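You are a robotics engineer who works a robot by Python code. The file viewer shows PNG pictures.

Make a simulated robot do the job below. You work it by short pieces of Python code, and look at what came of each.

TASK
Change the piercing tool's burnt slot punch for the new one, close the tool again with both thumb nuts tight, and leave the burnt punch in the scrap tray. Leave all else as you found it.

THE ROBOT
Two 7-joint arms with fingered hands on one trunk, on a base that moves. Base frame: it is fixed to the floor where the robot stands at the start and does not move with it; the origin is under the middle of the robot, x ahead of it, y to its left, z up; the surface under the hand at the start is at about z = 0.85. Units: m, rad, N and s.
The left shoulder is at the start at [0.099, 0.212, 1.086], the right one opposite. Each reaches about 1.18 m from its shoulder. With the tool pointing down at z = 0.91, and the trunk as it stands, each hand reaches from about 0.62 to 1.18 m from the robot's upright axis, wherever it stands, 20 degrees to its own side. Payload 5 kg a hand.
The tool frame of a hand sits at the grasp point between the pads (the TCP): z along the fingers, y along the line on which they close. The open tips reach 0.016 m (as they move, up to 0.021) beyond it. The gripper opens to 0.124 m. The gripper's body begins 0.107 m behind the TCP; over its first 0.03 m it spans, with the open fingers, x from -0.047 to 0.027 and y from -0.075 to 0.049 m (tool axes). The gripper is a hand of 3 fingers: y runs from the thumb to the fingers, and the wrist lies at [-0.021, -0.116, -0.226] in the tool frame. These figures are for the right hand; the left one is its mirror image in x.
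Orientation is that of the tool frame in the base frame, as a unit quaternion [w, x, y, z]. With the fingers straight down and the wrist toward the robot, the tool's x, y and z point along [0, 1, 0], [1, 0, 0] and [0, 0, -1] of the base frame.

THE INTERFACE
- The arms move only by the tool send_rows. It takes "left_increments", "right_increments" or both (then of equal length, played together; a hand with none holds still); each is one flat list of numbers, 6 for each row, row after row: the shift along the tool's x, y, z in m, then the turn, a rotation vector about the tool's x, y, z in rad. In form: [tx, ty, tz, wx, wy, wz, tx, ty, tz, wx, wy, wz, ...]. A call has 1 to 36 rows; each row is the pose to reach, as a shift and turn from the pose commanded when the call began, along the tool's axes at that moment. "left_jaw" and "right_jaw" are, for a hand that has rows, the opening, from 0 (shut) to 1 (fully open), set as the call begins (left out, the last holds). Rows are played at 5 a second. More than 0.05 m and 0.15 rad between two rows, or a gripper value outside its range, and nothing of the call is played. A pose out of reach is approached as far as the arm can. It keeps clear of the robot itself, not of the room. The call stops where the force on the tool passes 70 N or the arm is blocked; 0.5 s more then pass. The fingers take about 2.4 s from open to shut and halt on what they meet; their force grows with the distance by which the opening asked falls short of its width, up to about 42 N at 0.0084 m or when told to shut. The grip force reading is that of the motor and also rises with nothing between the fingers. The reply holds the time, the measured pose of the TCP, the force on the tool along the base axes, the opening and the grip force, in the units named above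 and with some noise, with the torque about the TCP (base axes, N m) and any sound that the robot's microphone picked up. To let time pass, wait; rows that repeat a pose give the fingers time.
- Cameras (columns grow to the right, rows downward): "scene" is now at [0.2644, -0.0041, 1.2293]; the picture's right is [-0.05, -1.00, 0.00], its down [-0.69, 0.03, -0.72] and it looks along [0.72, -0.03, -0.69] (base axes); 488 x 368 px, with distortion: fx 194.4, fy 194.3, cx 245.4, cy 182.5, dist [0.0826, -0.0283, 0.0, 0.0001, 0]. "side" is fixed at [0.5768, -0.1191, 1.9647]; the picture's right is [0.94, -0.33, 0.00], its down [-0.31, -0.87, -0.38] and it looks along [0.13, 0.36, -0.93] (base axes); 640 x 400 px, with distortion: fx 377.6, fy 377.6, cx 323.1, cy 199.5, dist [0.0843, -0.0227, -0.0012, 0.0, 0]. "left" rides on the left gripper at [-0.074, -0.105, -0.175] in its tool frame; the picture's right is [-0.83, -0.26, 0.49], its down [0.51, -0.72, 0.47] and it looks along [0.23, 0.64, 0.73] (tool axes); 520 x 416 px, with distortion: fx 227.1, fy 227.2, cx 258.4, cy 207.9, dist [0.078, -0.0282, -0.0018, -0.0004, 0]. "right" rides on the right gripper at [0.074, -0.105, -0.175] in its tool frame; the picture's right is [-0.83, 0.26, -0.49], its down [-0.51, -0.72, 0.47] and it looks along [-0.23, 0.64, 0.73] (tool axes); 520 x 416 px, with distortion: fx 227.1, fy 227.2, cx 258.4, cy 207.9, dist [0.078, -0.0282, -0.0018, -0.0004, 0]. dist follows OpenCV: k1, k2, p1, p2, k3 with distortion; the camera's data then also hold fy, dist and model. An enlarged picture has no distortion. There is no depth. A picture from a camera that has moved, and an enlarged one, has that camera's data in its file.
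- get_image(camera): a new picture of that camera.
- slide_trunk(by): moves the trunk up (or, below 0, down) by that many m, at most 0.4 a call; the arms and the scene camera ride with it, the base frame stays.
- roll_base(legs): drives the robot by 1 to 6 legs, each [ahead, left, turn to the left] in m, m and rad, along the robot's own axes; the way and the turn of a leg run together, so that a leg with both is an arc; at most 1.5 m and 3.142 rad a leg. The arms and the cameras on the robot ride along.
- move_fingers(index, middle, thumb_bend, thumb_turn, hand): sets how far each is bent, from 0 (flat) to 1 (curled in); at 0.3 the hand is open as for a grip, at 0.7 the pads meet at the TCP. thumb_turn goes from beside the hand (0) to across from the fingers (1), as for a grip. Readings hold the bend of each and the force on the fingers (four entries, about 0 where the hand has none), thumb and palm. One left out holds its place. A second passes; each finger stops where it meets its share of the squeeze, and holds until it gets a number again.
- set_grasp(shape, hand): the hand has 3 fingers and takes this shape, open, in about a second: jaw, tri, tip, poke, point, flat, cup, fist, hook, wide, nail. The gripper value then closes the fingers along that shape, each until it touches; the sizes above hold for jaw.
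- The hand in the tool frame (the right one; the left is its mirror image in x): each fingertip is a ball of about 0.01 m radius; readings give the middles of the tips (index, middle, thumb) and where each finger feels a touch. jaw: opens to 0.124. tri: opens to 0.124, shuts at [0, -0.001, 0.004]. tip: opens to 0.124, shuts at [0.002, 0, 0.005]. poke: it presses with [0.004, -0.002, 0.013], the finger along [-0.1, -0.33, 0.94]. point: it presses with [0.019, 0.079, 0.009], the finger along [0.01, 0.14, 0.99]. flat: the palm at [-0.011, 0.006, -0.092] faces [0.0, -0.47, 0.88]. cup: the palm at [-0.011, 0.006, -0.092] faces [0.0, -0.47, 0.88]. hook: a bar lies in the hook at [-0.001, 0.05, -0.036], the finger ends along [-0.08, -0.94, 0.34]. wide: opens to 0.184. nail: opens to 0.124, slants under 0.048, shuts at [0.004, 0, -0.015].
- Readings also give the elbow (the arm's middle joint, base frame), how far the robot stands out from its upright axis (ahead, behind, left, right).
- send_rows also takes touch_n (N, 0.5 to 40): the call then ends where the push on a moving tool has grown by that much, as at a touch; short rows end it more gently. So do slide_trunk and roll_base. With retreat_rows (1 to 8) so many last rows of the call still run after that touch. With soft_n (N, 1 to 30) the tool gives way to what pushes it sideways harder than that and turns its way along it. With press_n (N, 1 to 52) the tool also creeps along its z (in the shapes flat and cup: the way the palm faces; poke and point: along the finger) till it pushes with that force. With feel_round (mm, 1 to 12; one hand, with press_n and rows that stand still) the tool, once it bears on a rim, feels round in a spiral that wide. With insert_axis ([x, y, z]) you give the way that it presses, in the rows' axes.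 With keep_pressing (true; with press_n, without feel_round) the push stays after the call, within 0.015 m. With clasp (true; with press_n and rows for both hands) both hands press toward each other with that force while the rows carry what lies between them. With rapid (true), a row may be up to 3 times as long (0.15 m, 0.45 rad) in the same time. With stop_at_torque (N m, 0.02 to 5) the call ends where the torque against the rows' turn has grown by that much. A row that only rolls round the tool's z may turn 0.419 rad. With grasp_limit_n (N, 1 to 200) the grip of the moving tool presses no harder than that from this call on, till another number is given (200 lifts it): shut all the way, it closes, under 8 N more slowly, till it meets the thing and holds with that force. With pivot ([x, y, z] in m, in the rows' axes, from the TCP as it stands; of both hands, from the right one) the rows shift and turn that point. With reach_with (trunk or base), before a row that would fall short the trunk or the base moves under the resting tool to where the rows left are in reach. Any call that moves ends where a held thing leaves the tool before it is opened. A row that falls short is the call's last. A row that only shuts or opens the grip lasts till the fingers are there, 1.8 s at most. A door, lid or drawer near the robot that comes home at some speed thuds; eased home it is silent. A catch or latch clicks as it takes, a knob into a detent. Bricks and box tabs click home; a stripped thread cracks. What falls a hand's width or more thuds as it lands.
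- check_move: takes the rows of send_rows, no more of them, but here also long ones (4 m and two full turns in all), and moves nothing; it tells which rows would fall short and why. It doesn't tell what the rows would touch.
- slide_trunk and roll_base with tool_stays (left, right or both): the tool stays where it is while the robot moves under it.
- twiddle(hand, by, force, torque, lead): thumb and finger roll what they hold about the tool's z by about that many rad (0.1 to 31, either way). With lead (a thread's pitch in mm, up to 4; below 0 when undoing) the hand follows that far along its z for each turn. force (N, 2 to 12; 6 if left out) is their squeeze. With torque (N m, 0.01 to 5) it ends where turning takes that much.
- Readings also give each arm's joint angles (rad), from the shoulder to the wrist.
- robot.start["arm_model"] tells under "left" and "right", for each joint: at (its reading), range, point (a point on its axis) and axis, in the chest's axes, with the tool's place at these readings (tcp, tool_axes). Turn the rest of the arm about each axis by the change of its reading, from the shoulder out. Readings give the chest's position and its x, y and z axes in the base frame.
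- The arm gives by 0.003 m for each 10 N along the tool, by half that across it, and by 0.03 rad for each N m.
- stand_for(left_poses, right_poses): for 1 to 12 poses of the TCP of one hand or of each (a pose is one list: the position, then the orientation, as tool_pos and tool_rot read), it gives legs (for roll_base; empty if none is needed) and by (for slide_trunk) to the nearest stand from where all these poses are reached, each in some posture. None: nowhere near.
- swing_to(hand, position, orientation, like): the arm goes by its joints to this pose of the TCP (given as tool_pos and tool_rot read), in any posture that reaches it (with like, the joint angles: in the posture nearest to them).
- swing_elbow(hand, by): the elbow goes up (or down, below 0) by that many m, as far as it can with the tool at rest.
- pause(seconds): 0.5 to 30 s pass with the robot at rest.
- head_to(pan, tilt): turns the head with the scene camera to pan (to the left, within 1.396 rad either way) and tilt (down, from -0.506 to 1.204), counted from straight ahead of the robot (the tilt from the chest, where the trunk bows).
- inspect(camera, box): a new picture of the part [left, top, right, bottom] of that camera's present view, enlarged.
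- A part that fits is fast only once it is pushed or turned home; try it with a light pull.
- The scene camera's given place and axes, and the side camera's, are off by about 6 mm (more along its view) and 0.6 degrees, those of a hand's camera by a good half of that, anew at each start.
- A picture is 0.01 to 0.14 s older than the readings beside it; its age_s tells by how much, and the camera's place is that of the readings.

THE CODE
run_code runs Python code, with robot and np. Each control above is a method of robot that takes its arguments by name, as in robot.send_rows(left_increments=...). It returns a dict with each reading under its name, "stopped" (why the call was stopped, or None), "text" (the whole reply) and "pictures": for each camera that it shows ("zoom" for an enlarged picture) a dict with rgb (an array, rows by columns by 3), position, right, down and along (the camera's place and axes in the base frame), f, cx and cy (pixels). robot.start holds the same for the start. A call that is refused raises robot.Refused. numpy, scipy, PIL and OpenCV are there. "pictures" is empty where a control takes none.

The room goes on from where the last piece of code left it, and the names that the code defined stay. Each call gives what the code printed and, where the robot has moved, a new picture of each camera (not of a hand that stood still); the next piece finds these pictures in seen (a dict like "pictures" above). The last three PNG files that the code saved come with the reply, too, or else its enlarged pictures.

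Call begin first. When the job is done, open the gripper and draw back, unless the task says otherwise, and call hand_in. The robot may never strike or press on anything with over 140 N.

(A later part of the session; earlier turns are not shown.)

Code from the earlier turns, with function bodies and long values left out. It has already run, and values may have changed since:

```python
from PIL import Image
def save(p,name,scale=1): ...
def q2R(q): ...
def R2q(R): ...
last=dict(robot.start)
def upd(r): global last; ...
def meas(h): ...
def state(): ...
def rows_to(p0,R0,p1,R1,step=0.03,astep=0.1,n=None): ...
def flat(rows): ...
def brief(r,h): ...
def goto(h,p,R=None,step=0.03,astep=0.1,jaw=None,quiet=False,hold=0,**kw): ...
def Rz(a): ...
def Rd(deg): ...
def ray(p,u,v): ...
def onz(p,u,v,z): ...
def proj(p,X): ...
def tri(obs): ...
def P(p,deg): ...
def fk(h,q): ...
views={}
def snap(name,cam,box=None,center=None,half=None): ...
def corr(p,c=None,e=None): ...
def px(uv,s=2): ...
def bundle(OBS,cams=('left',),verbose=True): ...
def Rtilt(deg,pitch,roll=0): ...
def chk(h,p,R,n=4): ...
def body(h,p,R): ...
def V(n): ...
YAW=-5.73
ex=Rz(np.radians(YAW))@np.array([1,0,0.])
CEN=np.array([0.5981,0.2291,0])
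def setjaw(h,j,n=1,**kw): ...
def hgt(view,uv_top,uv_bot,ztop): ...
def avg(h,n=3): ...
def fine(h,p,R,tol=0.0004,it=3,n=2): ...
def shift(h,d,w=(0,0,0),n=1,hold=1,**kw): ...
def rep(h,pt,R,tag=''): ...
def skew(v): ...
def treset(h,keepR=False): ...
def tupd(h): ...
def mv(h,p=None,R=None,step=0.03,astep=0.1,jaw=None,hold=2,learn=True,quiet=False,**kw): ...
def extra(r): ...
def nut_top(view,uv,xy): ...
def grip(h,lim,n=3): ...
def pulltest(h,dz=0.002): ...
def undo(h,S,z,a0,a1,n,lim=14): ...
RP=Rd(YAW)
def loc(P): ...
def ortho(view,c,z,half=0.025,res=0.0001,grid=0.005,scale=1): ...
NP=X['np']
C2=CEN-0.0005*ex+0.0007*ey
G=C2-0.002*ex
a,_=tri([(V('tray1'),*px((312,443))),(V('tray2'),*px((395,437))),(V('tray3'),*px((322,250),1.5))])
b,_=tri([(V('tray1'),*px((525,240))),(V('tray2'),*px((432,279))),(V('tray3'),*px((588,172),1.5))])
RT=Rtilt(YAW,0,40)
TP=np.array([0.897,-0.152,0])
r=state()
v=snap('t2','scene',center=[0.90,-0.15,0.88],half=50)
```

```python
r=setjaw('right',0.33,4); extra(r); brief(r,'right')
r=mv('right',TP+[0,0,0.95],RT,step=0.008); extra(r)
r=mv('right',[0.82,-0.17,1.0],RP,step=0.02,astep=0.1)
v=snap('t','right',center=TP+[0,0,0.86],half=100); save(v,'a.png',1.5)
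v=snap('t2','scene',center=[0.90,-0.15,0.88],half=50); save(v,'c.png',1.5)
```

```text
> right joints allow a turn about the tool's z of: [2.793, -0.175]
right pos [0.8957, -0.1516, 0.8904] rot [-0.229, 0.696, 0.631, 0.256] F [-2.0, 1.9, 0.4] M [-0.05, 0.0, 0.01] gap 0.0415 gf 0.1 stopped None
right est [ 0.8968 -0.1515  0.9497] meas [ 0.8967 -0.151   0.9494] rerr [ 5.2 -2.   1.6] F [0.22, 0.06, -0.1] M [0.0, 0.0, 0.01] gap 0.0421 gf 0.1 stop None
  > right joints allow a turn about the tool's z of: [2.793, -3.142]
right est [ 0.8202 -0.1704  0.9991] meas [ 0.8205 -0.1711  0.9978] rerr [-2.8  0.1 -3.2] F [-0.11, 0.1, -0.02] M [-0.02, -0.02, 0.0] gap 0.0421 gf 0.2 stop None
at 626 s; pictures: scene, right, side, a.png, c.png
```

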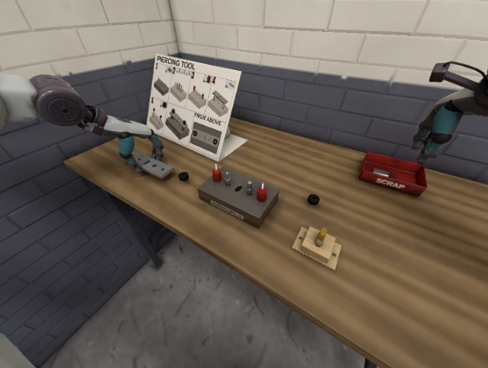

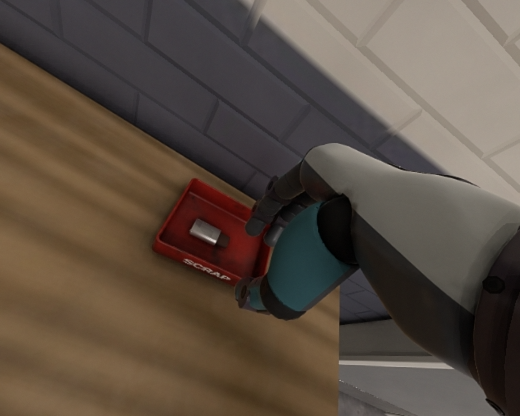

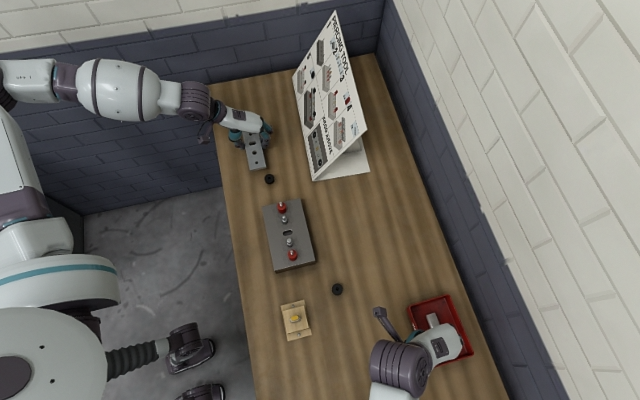

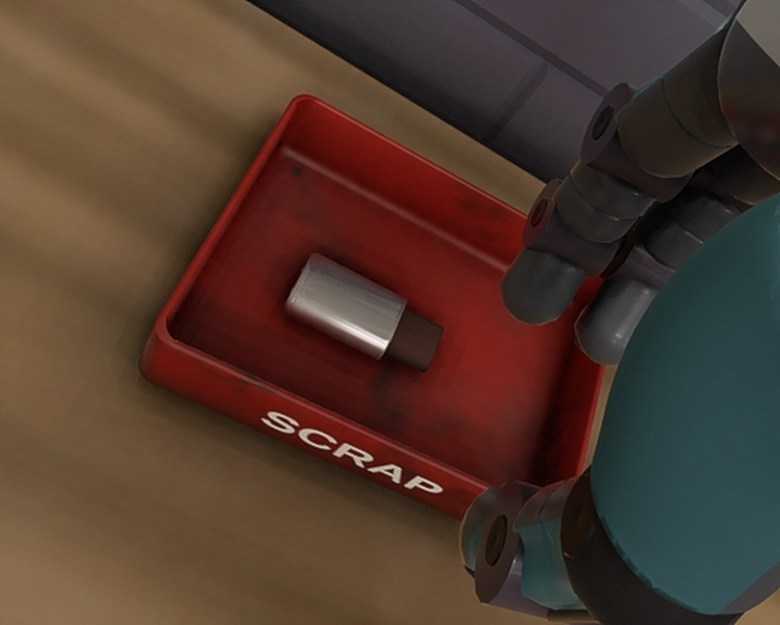

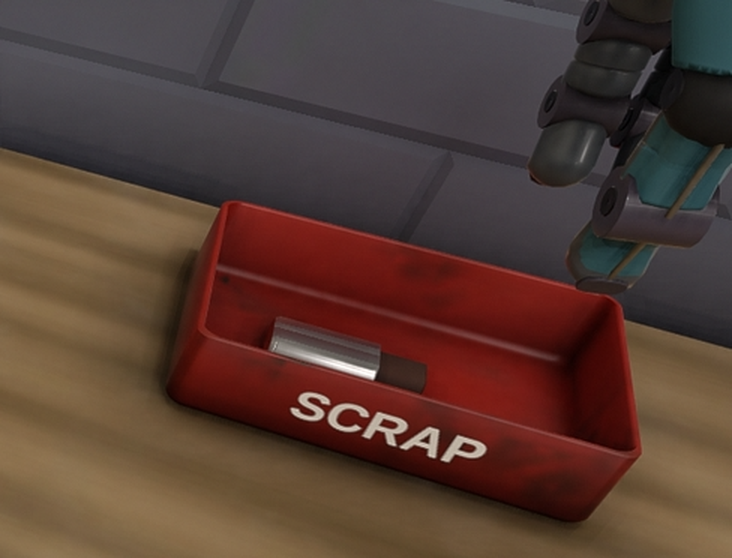

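```python
NP2=np.array([NP[0],NP[1],0])
GN=NP2-0.004*ex
mv('right',GN+[0,0,1.0],RP,step=0.03,jaw=0.42); print(last['right_joint angles'],last['right_elbow'])
mv('right',GN+[0,0,0.97],RP,step=0.02)
mv('right',GN+[0,0,0.95],RP,step=0.02); print(last['right_joint angles'],last['right_elbow'])
v=snap('N1','right',center=NP2+[0,0,0.90],half=60); save(v,'a.png',2)
mv('right',GN+[0,0,0.935],RP,step=0.02)
v=snap('N2','right',center=NP2+[0,0,0.90],half=60)
im=np.hstack([ortho('N1',NP2,0.915),ortho('N2',NP2,0.915)]); Image.fromarray(im).save('b.png')
```

```text
right est [ 0.5402 -0.0063  1.0023] meas [ 0.5402 -0.0067  1.0037] rerr [ 0.   0.  -4.7] F [-0.4, 0.01, 0.05] M [-0.01, 0.0, -0.04] gap 0.0512 gf 0.0 stop None
[2.552, 0.599, -1.648, 2.409, 1.276, -1.642, 1.901] [0.4783, -0.452, 1.2763]
right est [ 0.5397 -0.0049  0.9692] meas [ 0.539  -0.0032  0.9679] rerr [ 0.   0.  -3.2] F [0.18, -0.1, 0.13] M [0.0, -0.02, 0.04] gap 0.0512 gf 0.0 stop None
right est [ 0.5398 -0.0057  0.9496] meas [ 0.5392 -0.0051  0.9488] rerr [ 0.   0.  -4.7] F [-0.05, -0.15, -0.18] M [0.0, 0.01, 0.04] gap 0.0512 gf 0.1 stop None
[2.487, 0.588, -1.719, 2.436, 1.162, -1.628, 1.953] [0.4933, -0.449, 1.2496]
right est [ 0.5399 -0.0058  0.935 ] meas [ 0.5397 -0.0052  0.9351] rerr [ 0.   0.  -3.2] F [-0.07, -0.04, -0.1] M [-0.02, -0.01, 0.0] gap 0.0512 gf 0.0 stop None
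at 632 s; pictures: scene, right, side, a.png, b.png
```

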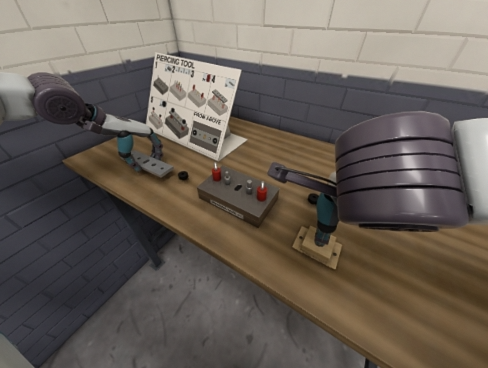

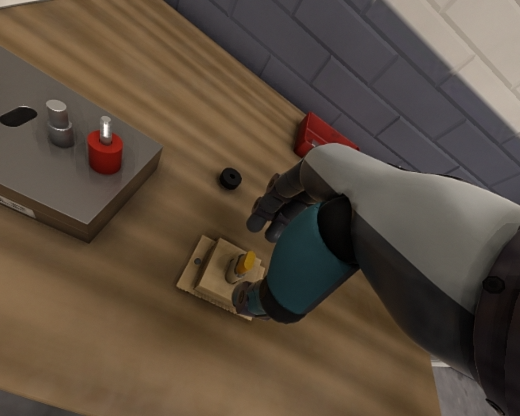

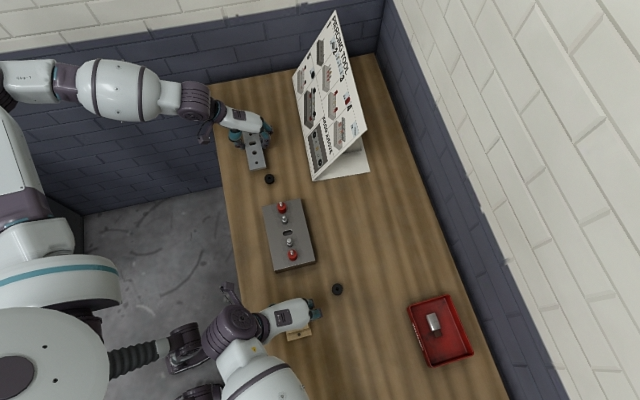

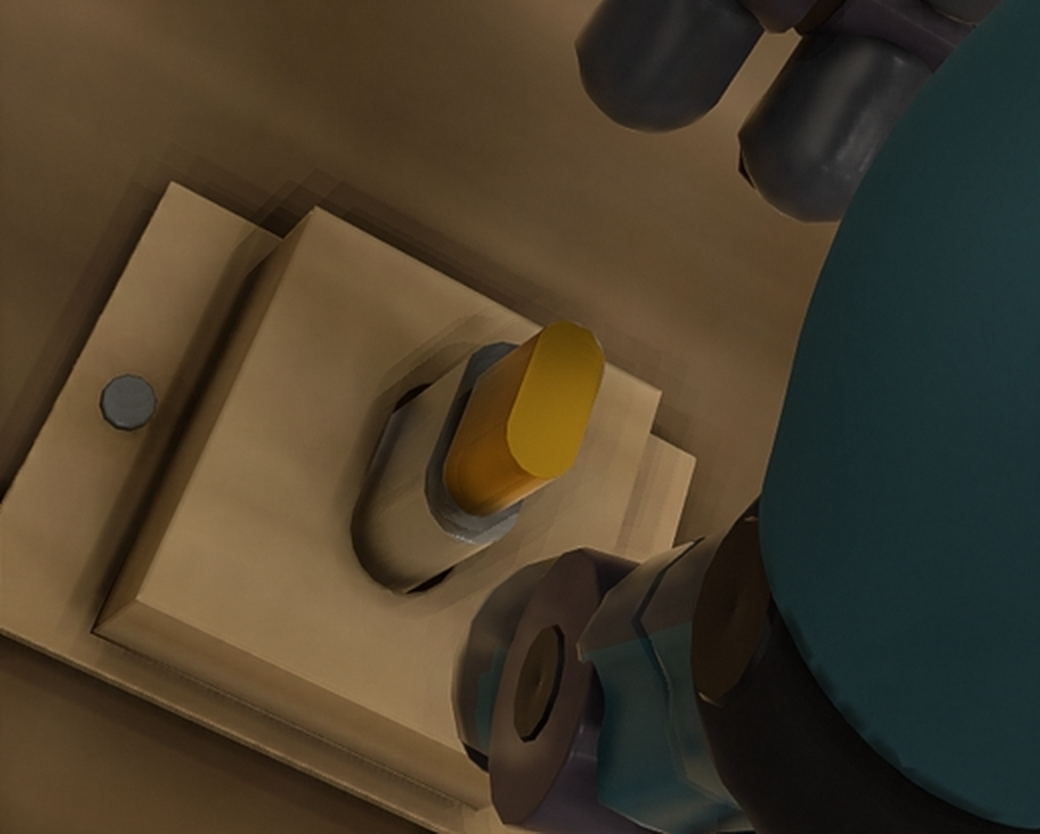

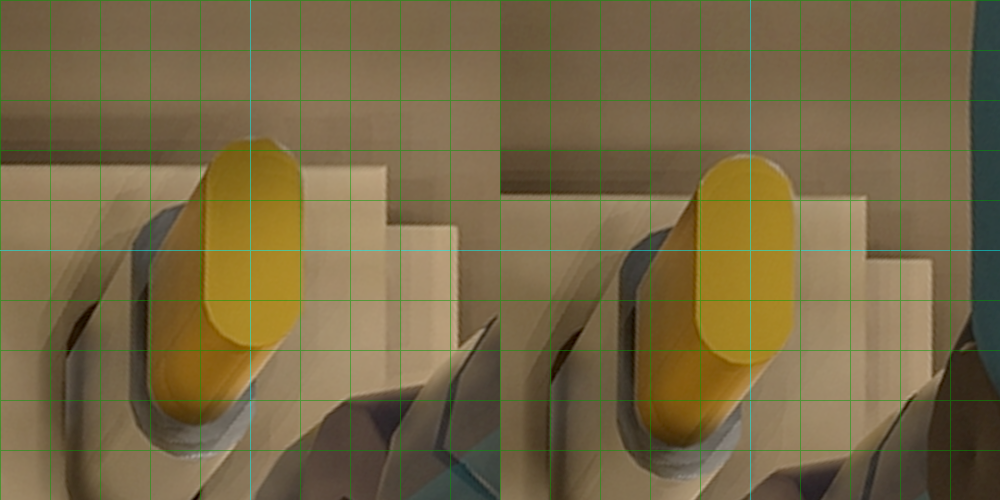

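```python
mv('right',GN+[0,0,0.8935],RP,step=0.005,touch_n=4)
v=snap('N3','right',box=[200,215,300,311]); save(v,'a.png',2)
grip('right',14,8); r=state(); print(r['right_mean force'],r['right_finger forces'],r['right_fingertips'],r['right_finger_gap'])
r=upd(robot.pause(seconds=3)); print(r['right_mean force'],r['right_finger forces'],r['right_fingertips'],r['right_finger_gap'])
v=snap('N4','right',box=[200,215,300,311]); save(v,'b.png',2)
```

```text
right est [ 0.5402 -0.0062  0.8937] meas [ 0.5409 -0.0067  0.8946] rerr [-1.5 -1.3  3.8] F [0.25, -0.11, 0.04] M [0.04, 0.02, 0.0] gap 0.0512 gf 0.0 stop None
grip gap 0.0161 gf 13.6 ff [7.2, 6.4, 0.0, 0.0, 10.2, 0.0] tips [[0.0127, 0.0163, 0.0048], [-0.013, 0.0155, 0.0034], [0.0002, -0.0191, 0.0023]] F [-0.09, -0.01, -0.01] M [0.0, -0.02, -0.01] None
[-0.25, 0.59, 0.03] [9.0, 6.6, 0.0, 0.0, 11.1, 0.1] [[0.0128, 0.0164, 0.0067], [-0.013, 0.0155, 0.0034], [0.0, -0.0179, 0.0035]] 0.014
[0.06, 0.4, 0.44] [9.1, 6.7, 0.0, 0.0, 11.2, 0.1] [[0.0128, 0.0164, 0.0067], [-0.013, 0.0155, 0.0034], [0.0, -0.0179, 0.0035]] 0.014
at 641 s; pictures: scene, right, side, a.png, b.png
```

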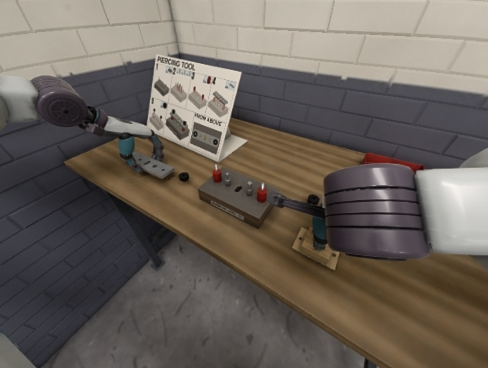

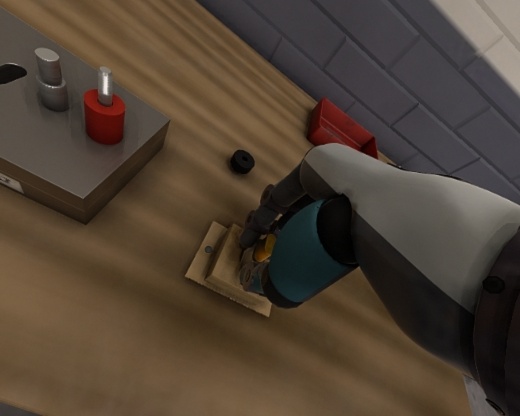

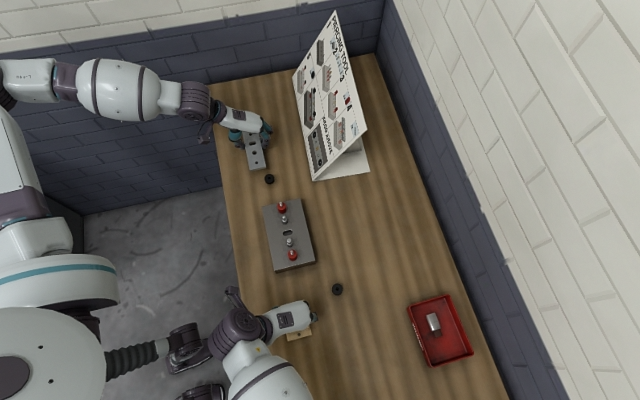

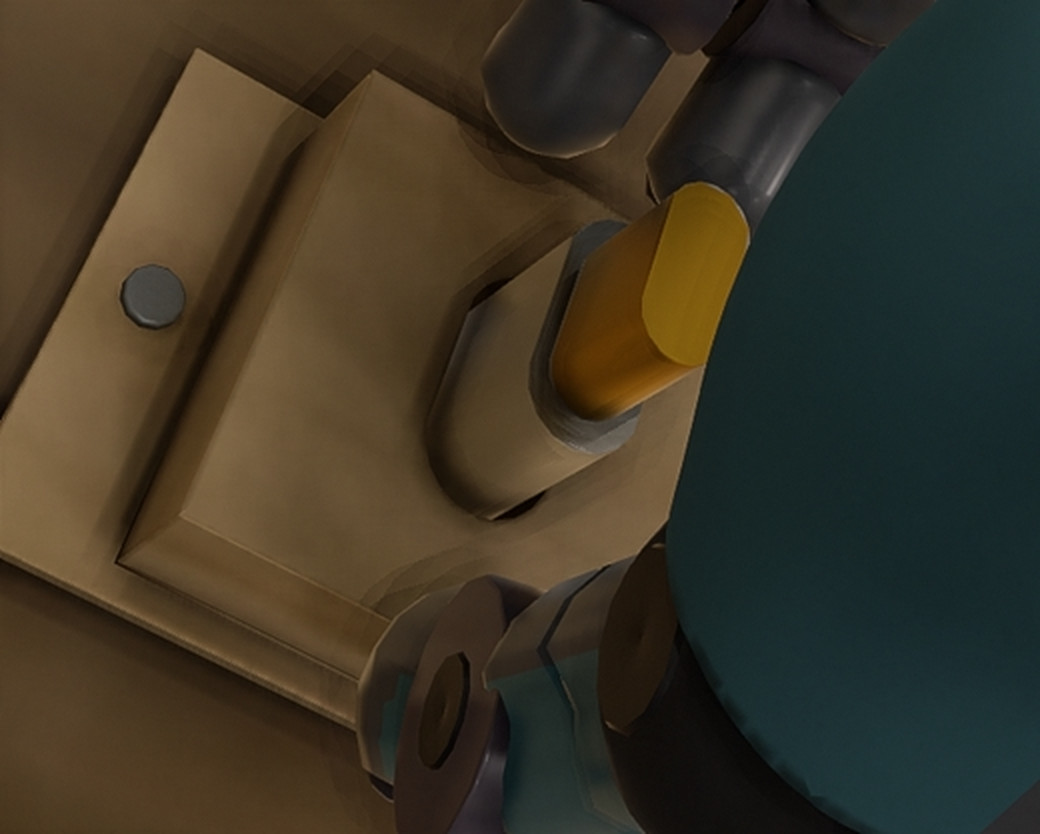

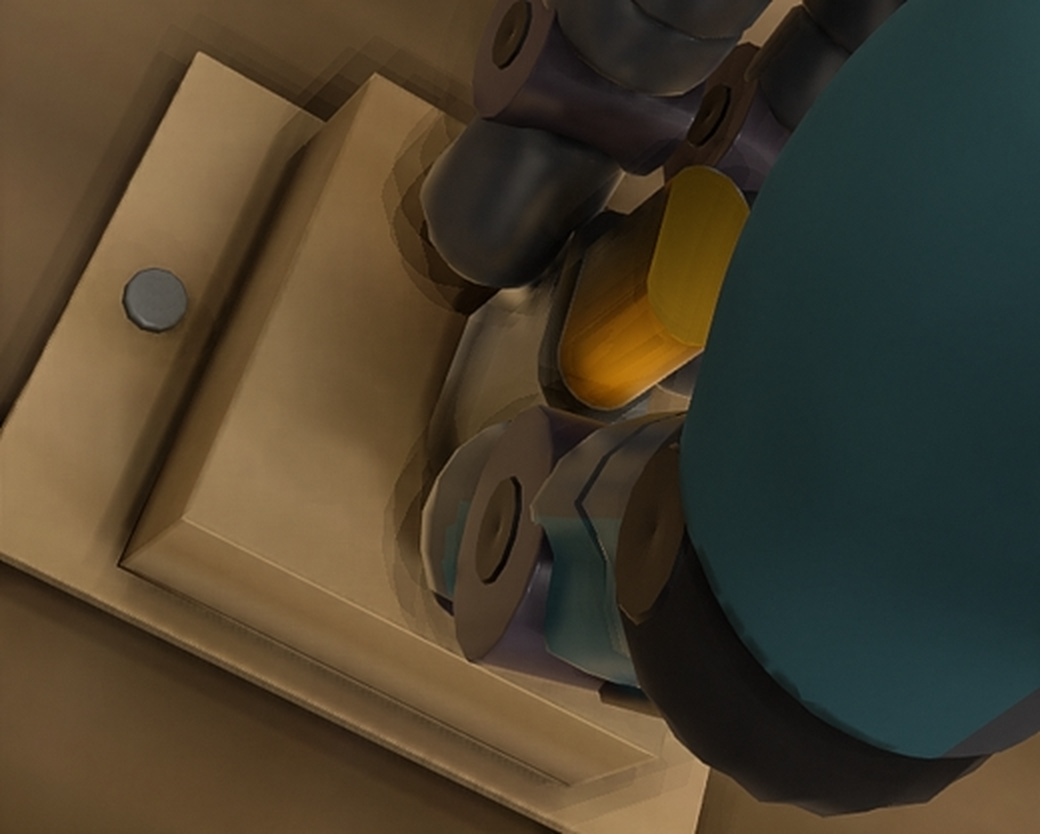

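```python
for dz in [0.004,0.012,0.022,0.035]:
    r=mv('right',GN+[0,0,0.8935+dz],RP,step=0.0015,hold=2,learn=False)
    if r['stopped'] or r['right_mean force'][2]<-6: break
mv('right',GN+[0,0,1.01],RP,step=0.01)
GH=C2-0.005*ex
mv('right',GH+[0,0,1.01],RP,step=0.02)
for z in [0.99,0.975,0.9545]: mv('right',GH+[0,0,z],RP,step=0.005)
print(last['right_fingertips'],last['right_finger forces'])
v=snap('new40','right',box=[200,215,300,311]); save(v,'a.png',2)
save(views['ref40'],'b.png',2)
v=snap('new40s','scene',center=CEN+[0,0,0.915],half=41); save(v,'c.png',2)
```

```text
right est [ 0.54   -0.006   0.8975] meas [ 0.5416 -0.0067  0.8967] rerr [-1.5 -1.3  3.8] F [-0.37, -0.52, -1.05] M [-0.01, 0.04, 0.0] gap 0.0139 gf 13.6 stop None
right est [ 0.54   -0.006   0.9055] meas [ 0.5416 -0.0063  0.9059] rerr [-1.5 -1.3  3.8] F [0.19, -0.23, -1.38] M [0.02, -0.02, -0.01] gap 0.0139 gf 14.0 stop None
right est [ 0.54   -0.006   0.9155] meas [ 0.5406 -0.0056  0.9146] rerr [-1.5 -1.3  3.8] F [0.23, 0.32, -1.04] M [-0.01, 0.0, 0.05] gap 0.0138 gf 14.2 stop None
right est [ 0.54   -0.006   0.9285] meas [ 0.5409 -0.0074  0.9284] rerr [-1.5 -1.3  3.8] F [0.11, -0.54, -1.29] M [0.01, 0.04, 0.0] gap 0.0138 gf 13.8 stop None
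right est [ 0.5399 -0.0059  1.0097] meas [ 0.5397 -0.0056  1.0091] rerr [-1.5 -1.3  3.8] F [0.05, -0.23, -1.49] M [-0.02, 0.02, 0.01] gap 0.0138 gf 14.0 stop None
right est [0.5933 0.2307 1.0097] meas [0.5941 0.2313 1.0094] rerr [0.  0.  3.8] F [0.03, 0.22, -1.42] M [0.04, 0.04, -0.01] gap 0.0115 gf 14.0 stop None
right est [0.5929 0.2302 0.9902] meas [0.5933 0.2299 0.9906] rerr [-1.5 -1.3  5.2] F [-0.31, -0.09, -1.23] M [-0.01, 0.0, 0.0] gap 0.0116 gf 14.3 stop None
right est [0.5922 0.2304 0.9753] meas [0.5911 0.2304 0.976 ] rerr [0.  0.  3.8] F [0.12, -0.23, -1.3] M [0.0, -0.01, 0.01] gap 0.0116 gf 13.7 stop None
right est [0.5928 0.23   0.9547] meas [0.5931 0.2289 0.9554] rerr [0.  0.  3.8] F [0.29, 0.02, -1.34] M [-0.03, 0.02, -0.02] gap 0.0116 gf 13.7 stop None
[[0.013, 0.0135, 0.0051], [-0.0139, 0.0163, 0.0049], [-0.0004, -0.0159, 0.0032]] [9.2, 11.1, 0.0, 0.1, 10.8, 0.0]
at 658 s; pictures: scene, right, side, a.png, b.png, c.png
```

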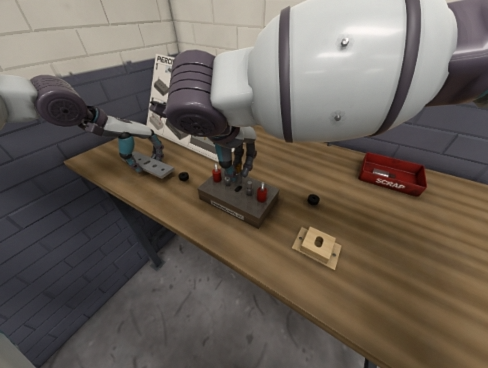

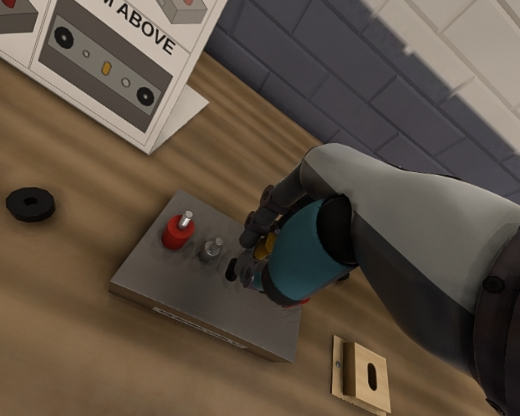

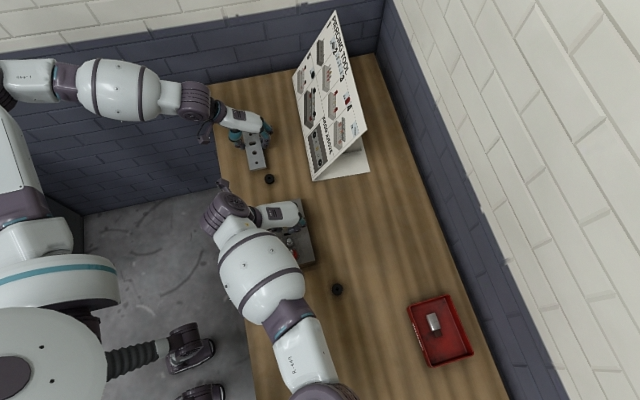

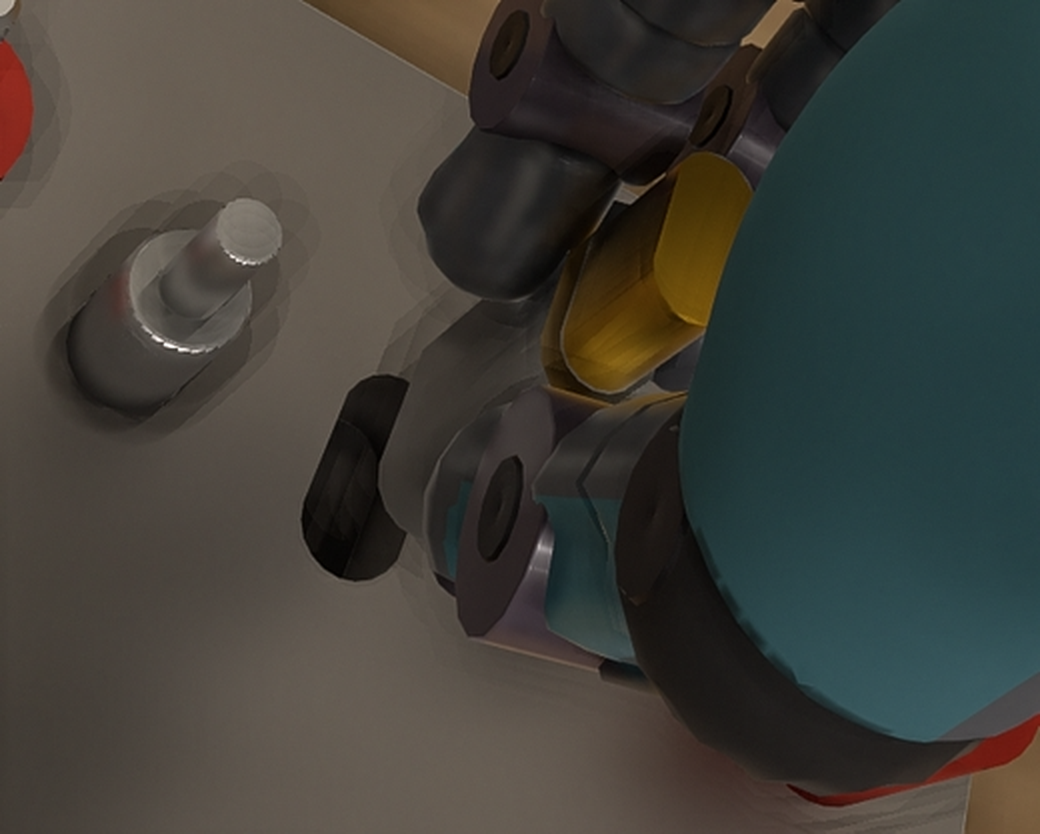

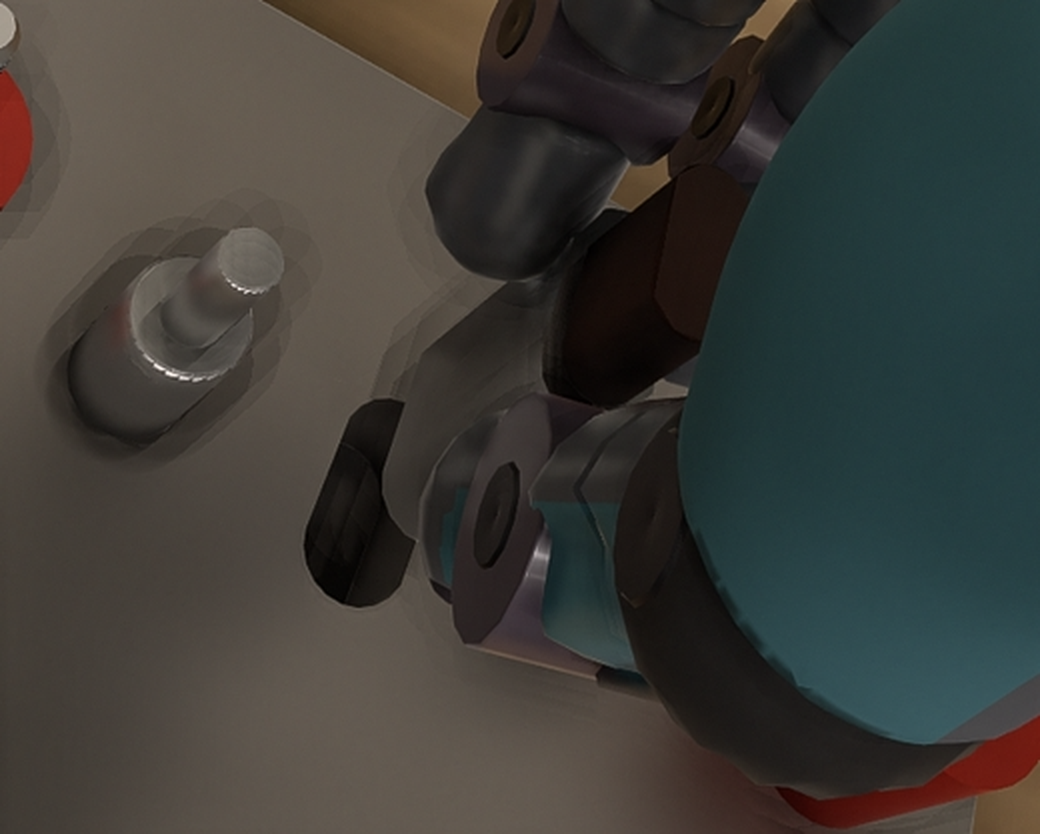

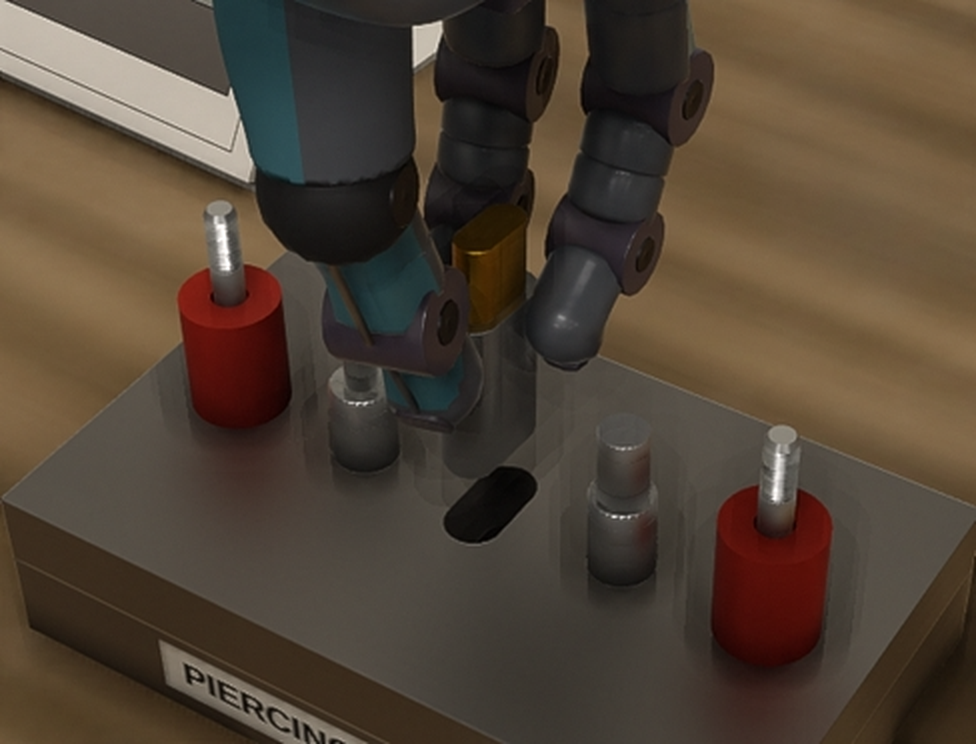

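```python
GH=C2-0.0043*ex
mv('right',GH+[0,0,0.9385],RP,step=0.004,touch_n=2,learn=False)
print(last['right_fingertips'],last['right_finger forces'])
v=snap('new24','right',box=[200,215,300,311])
v=snap('new24s','scene',center=CEN+[0,0,0.905],half=41)
def crop(view,box,s=6,g=0.6):
    a=views[view]['rgb'].astype(float); a=(255*np.clip(a/255*1.3,0,1)**g).astype(np.uint8)
    im=Image.fromarray(a).crop([b//2 for b in box]); return np.array(im.resize((im.width*s,im.height*s),Image.BICUBIC))
Image.fromarray(np.hstack([crop('ref24',(300,300,520,620)),crop('new24',(300,300,520,620))])).save('a.png')
Image.fromarray(np.hstack([crop('ref24s',(380,330,600,560)),crop('new24s',(380,330,600,560))])).save('b.png')
```

```text
right est [0.5934 0.2303 0.9385] meas [0.5934 0.2289 0.9388] rerr [-1.5 -1.3  3.8] F [0.08, 0.52, -1.73] M [0.0, 0.0, 0.0] gap 0.0116 gf 14.0 stop None
[[0.013, 0.0135, 0.0051], [-0.0139, 0.0163, 0.0049], [-0.0004, -0.0159, 0.0032]] [9.3, 11.2, 0.1, 0.0, 10.8, 0.0]
at 660 s; pictures: scene, right, side, a.png, b.png
```

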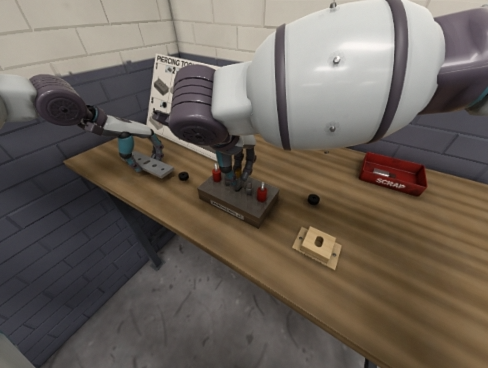

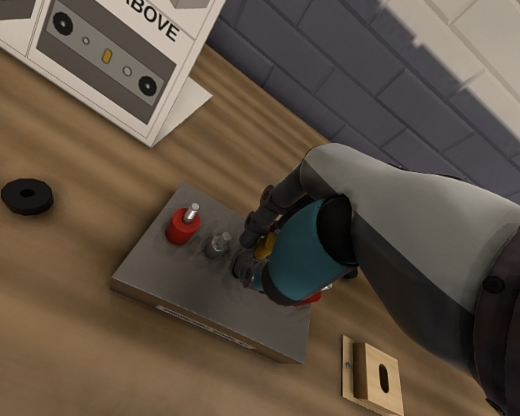

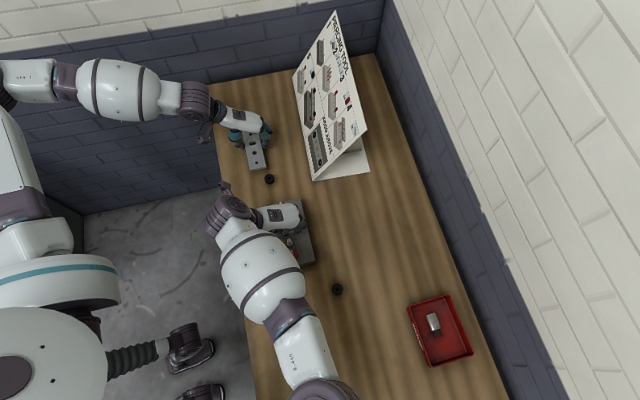

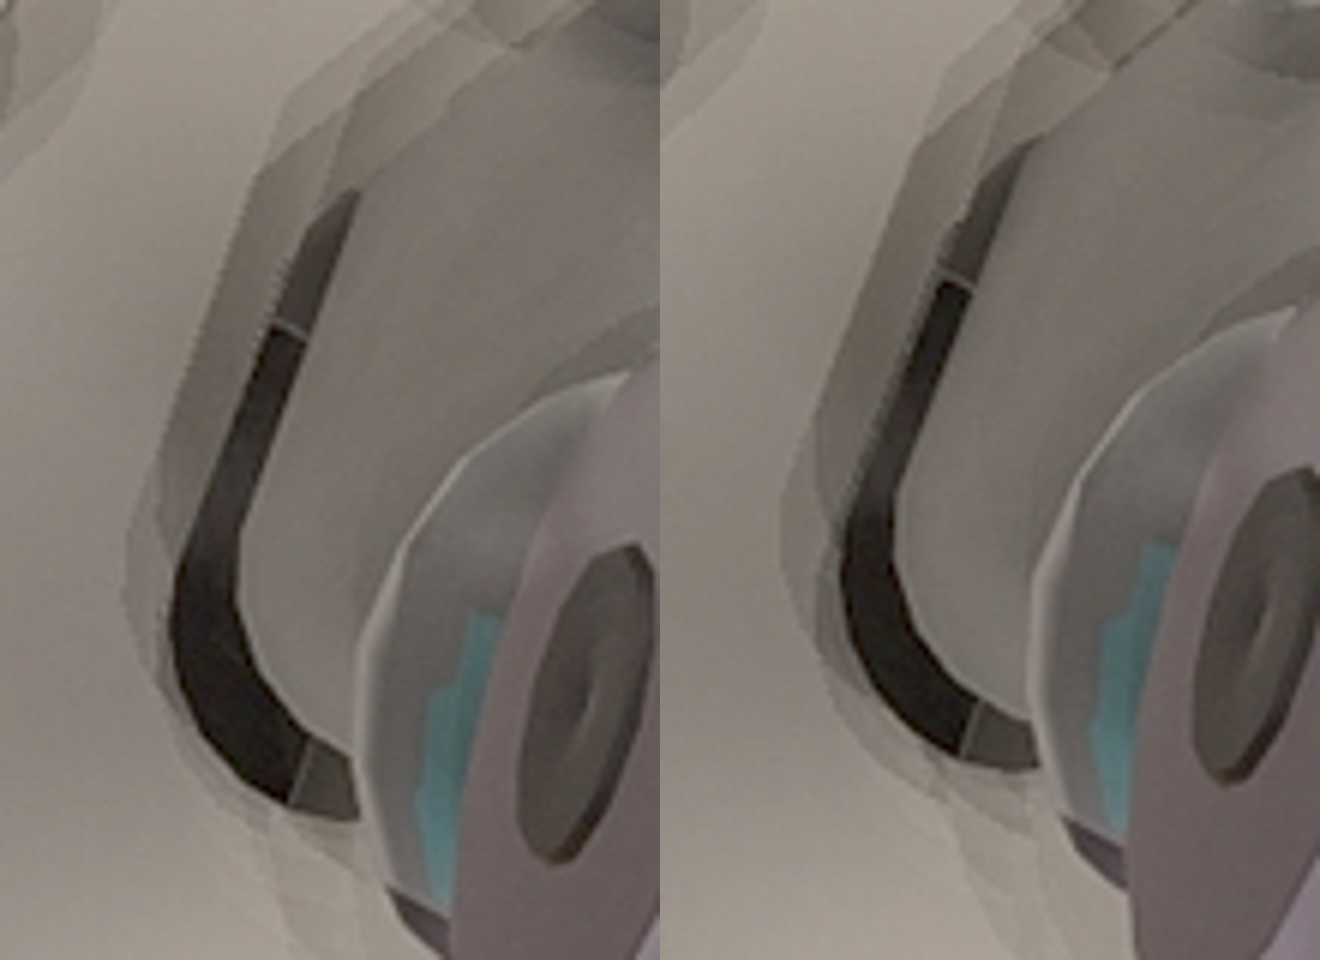

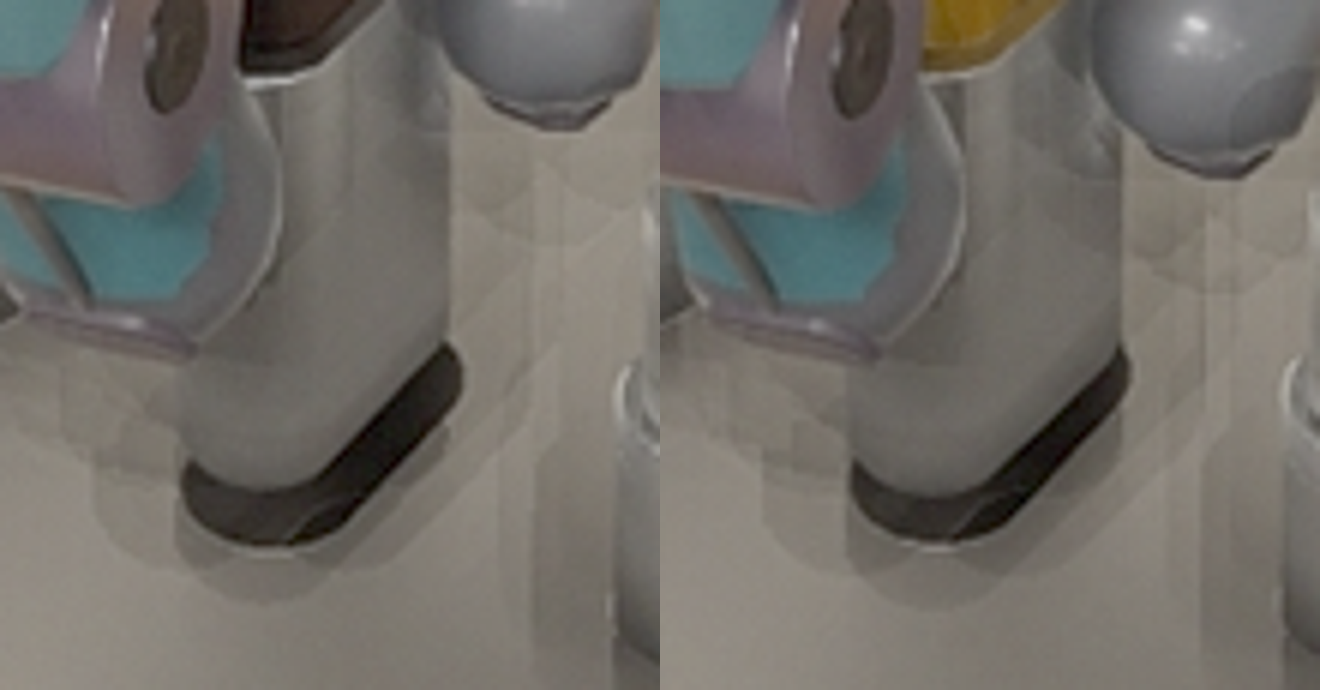

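```python
GH=C2-0.0041*ex
r=mv('right',GH+[0,0,0.928],RP,step=0.0007,touch_n=3,learn=False); extra(r)
print(last['right_fingertips'],last['right_finger forces'])
v=snap('t','right',box=[200,215,300,311]); save(v,'a.png',2)
v=snap('t2','scene',center=CEN+[0,0,0.905],half=41); save(v,'b.png',2)
```

```text
right est [0.5936 0.2303 0.928 ] meas [0.5937 0.2311 0.9285] rerr [-1.5 -1.3  3.8] F [0.42, -0.28, -1.7] M [0.0, 0.01, 0.01] gap 0.0116 gf 14.1 stop None
  > right joints allow a turn about the tool's z of: [1.571, -4.538]
[[0.013, 0.0135, 0.0051], [-0.0139, 0.0163, 0.0049], [-0.0004, -0.0159, 0.0032]] [9.3, 11.5, 0.0, 0.0, 10.6, 0.1]
at 664 s; pictures: scene, right, side, a.png, b.png
```

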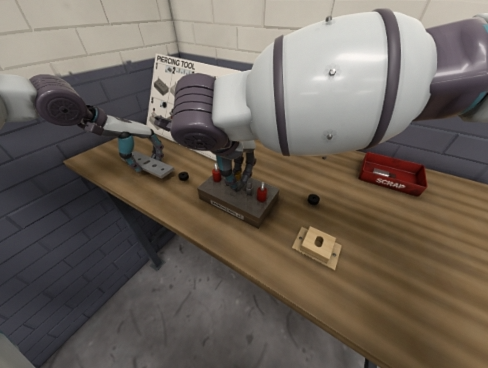

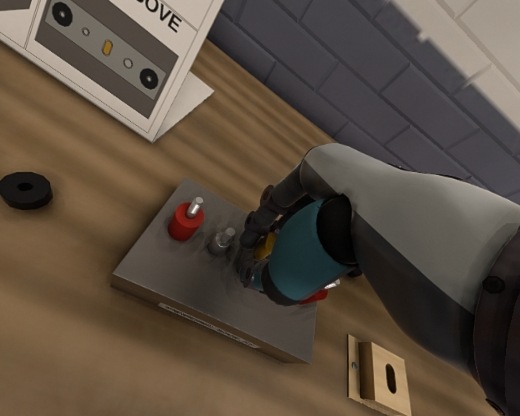

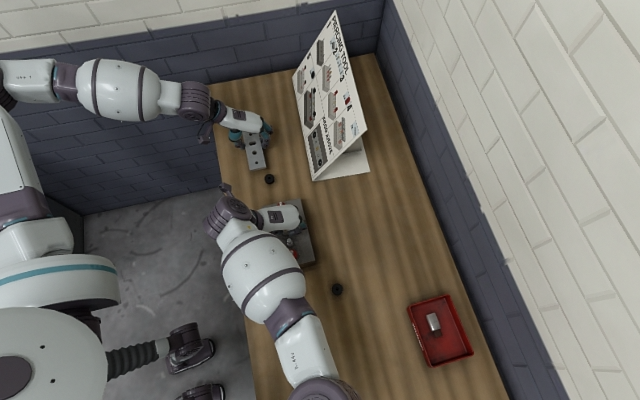

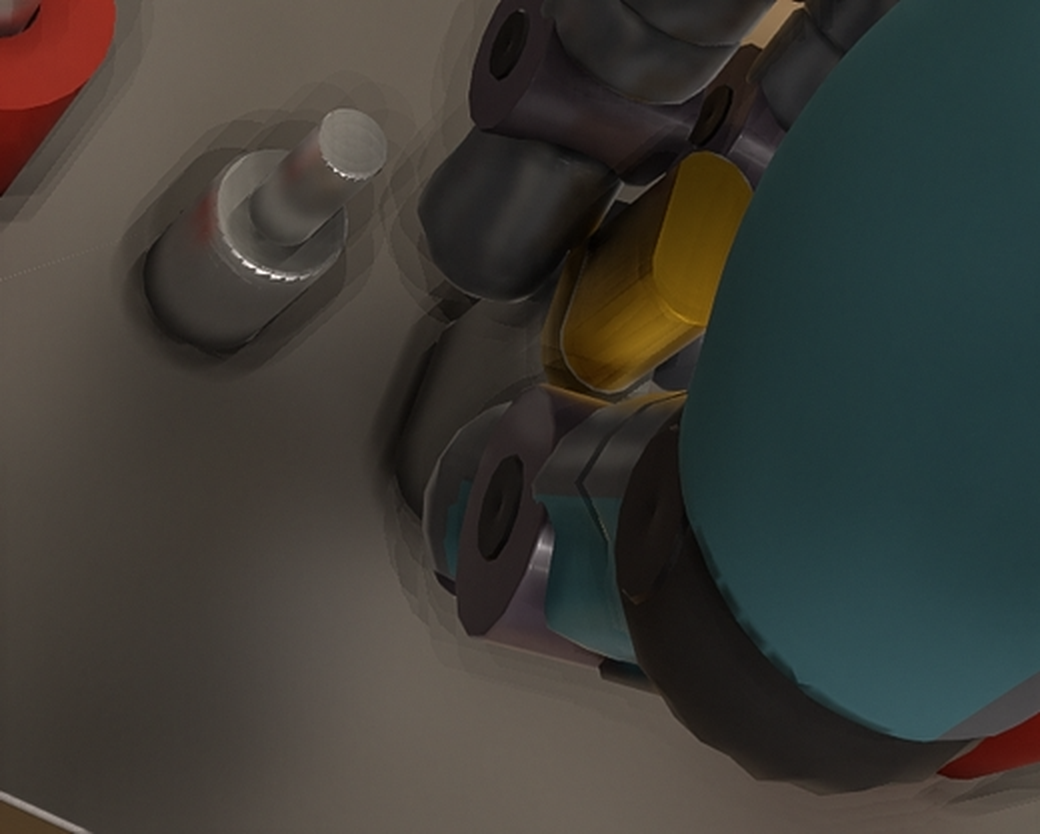

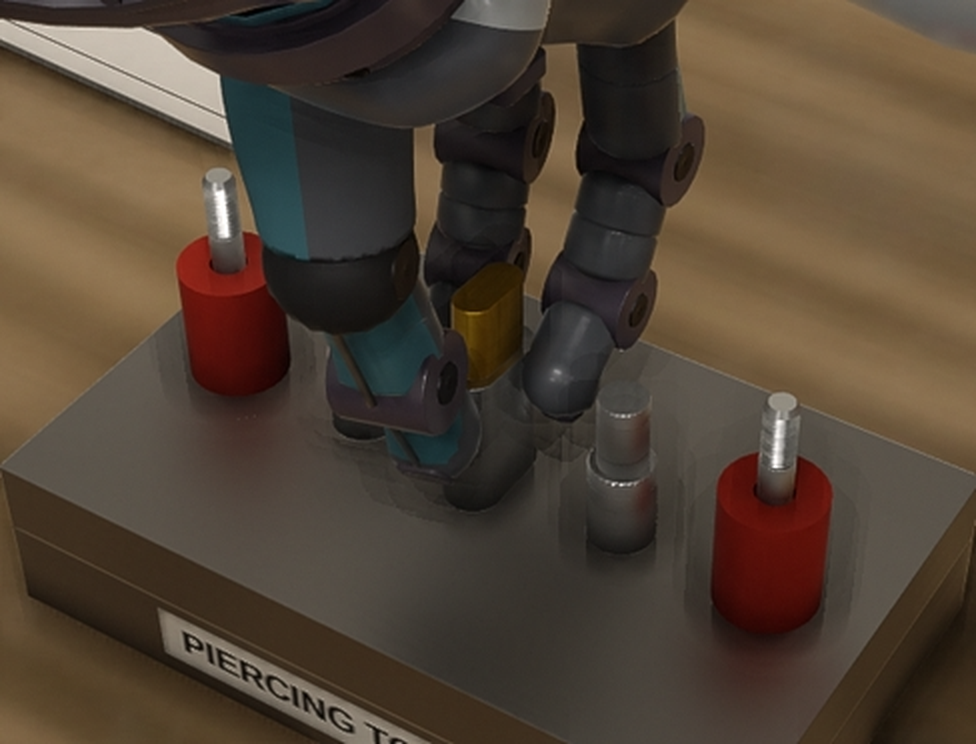

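```python
r=mv('right',GH+[0,0,0.9105],RP,step=0.0007,touch_n=5,learn=False); extra(r)
r=state(); print(r['right_mean force'],last['right_fingertips'],last['right_finger forces'])
v=snap('t','right',box=[200,215,300,311]); save(v,'a.png',2)
v=snap('t2','scene',center=CEN+[0,0,0.905],half=41); save(v,'b.png',2)
```

```text
right est [0.5936 0.2306 0.9147] meas [0.5936 0.2306 0.9147] rerr [-1.5 -1.3  5.2] F [-2.1, -1.1, -0.1] M [0.0, 0.0, 0.05] gap 0.0116 gf 13.8 stop stopped in row 23 (right hand): the force on the tool changed by as much as was asked; the commanded pose now lies on the row's line, as far along as the tool got
  > right joints allow a turn about the tool's z of: [1.222, -4.538]
  > stopped in row 23 (right hand): the force on the tool changed by as much as was asked; the commanded pose now lies on the row's line, as far along as the tool got
[-0.55, -1.2, -0.54] [[0.013, 0.0135, 0.0051], [-0.0139, 0.0163, 0.0049], [-0.0004, -0.0159, 0.0032]] [9.8, 12.4, 0.1, 0.1, 11.0, 0.1]
at 669 s; pictures: scene, right, side, a.png, b.png
```

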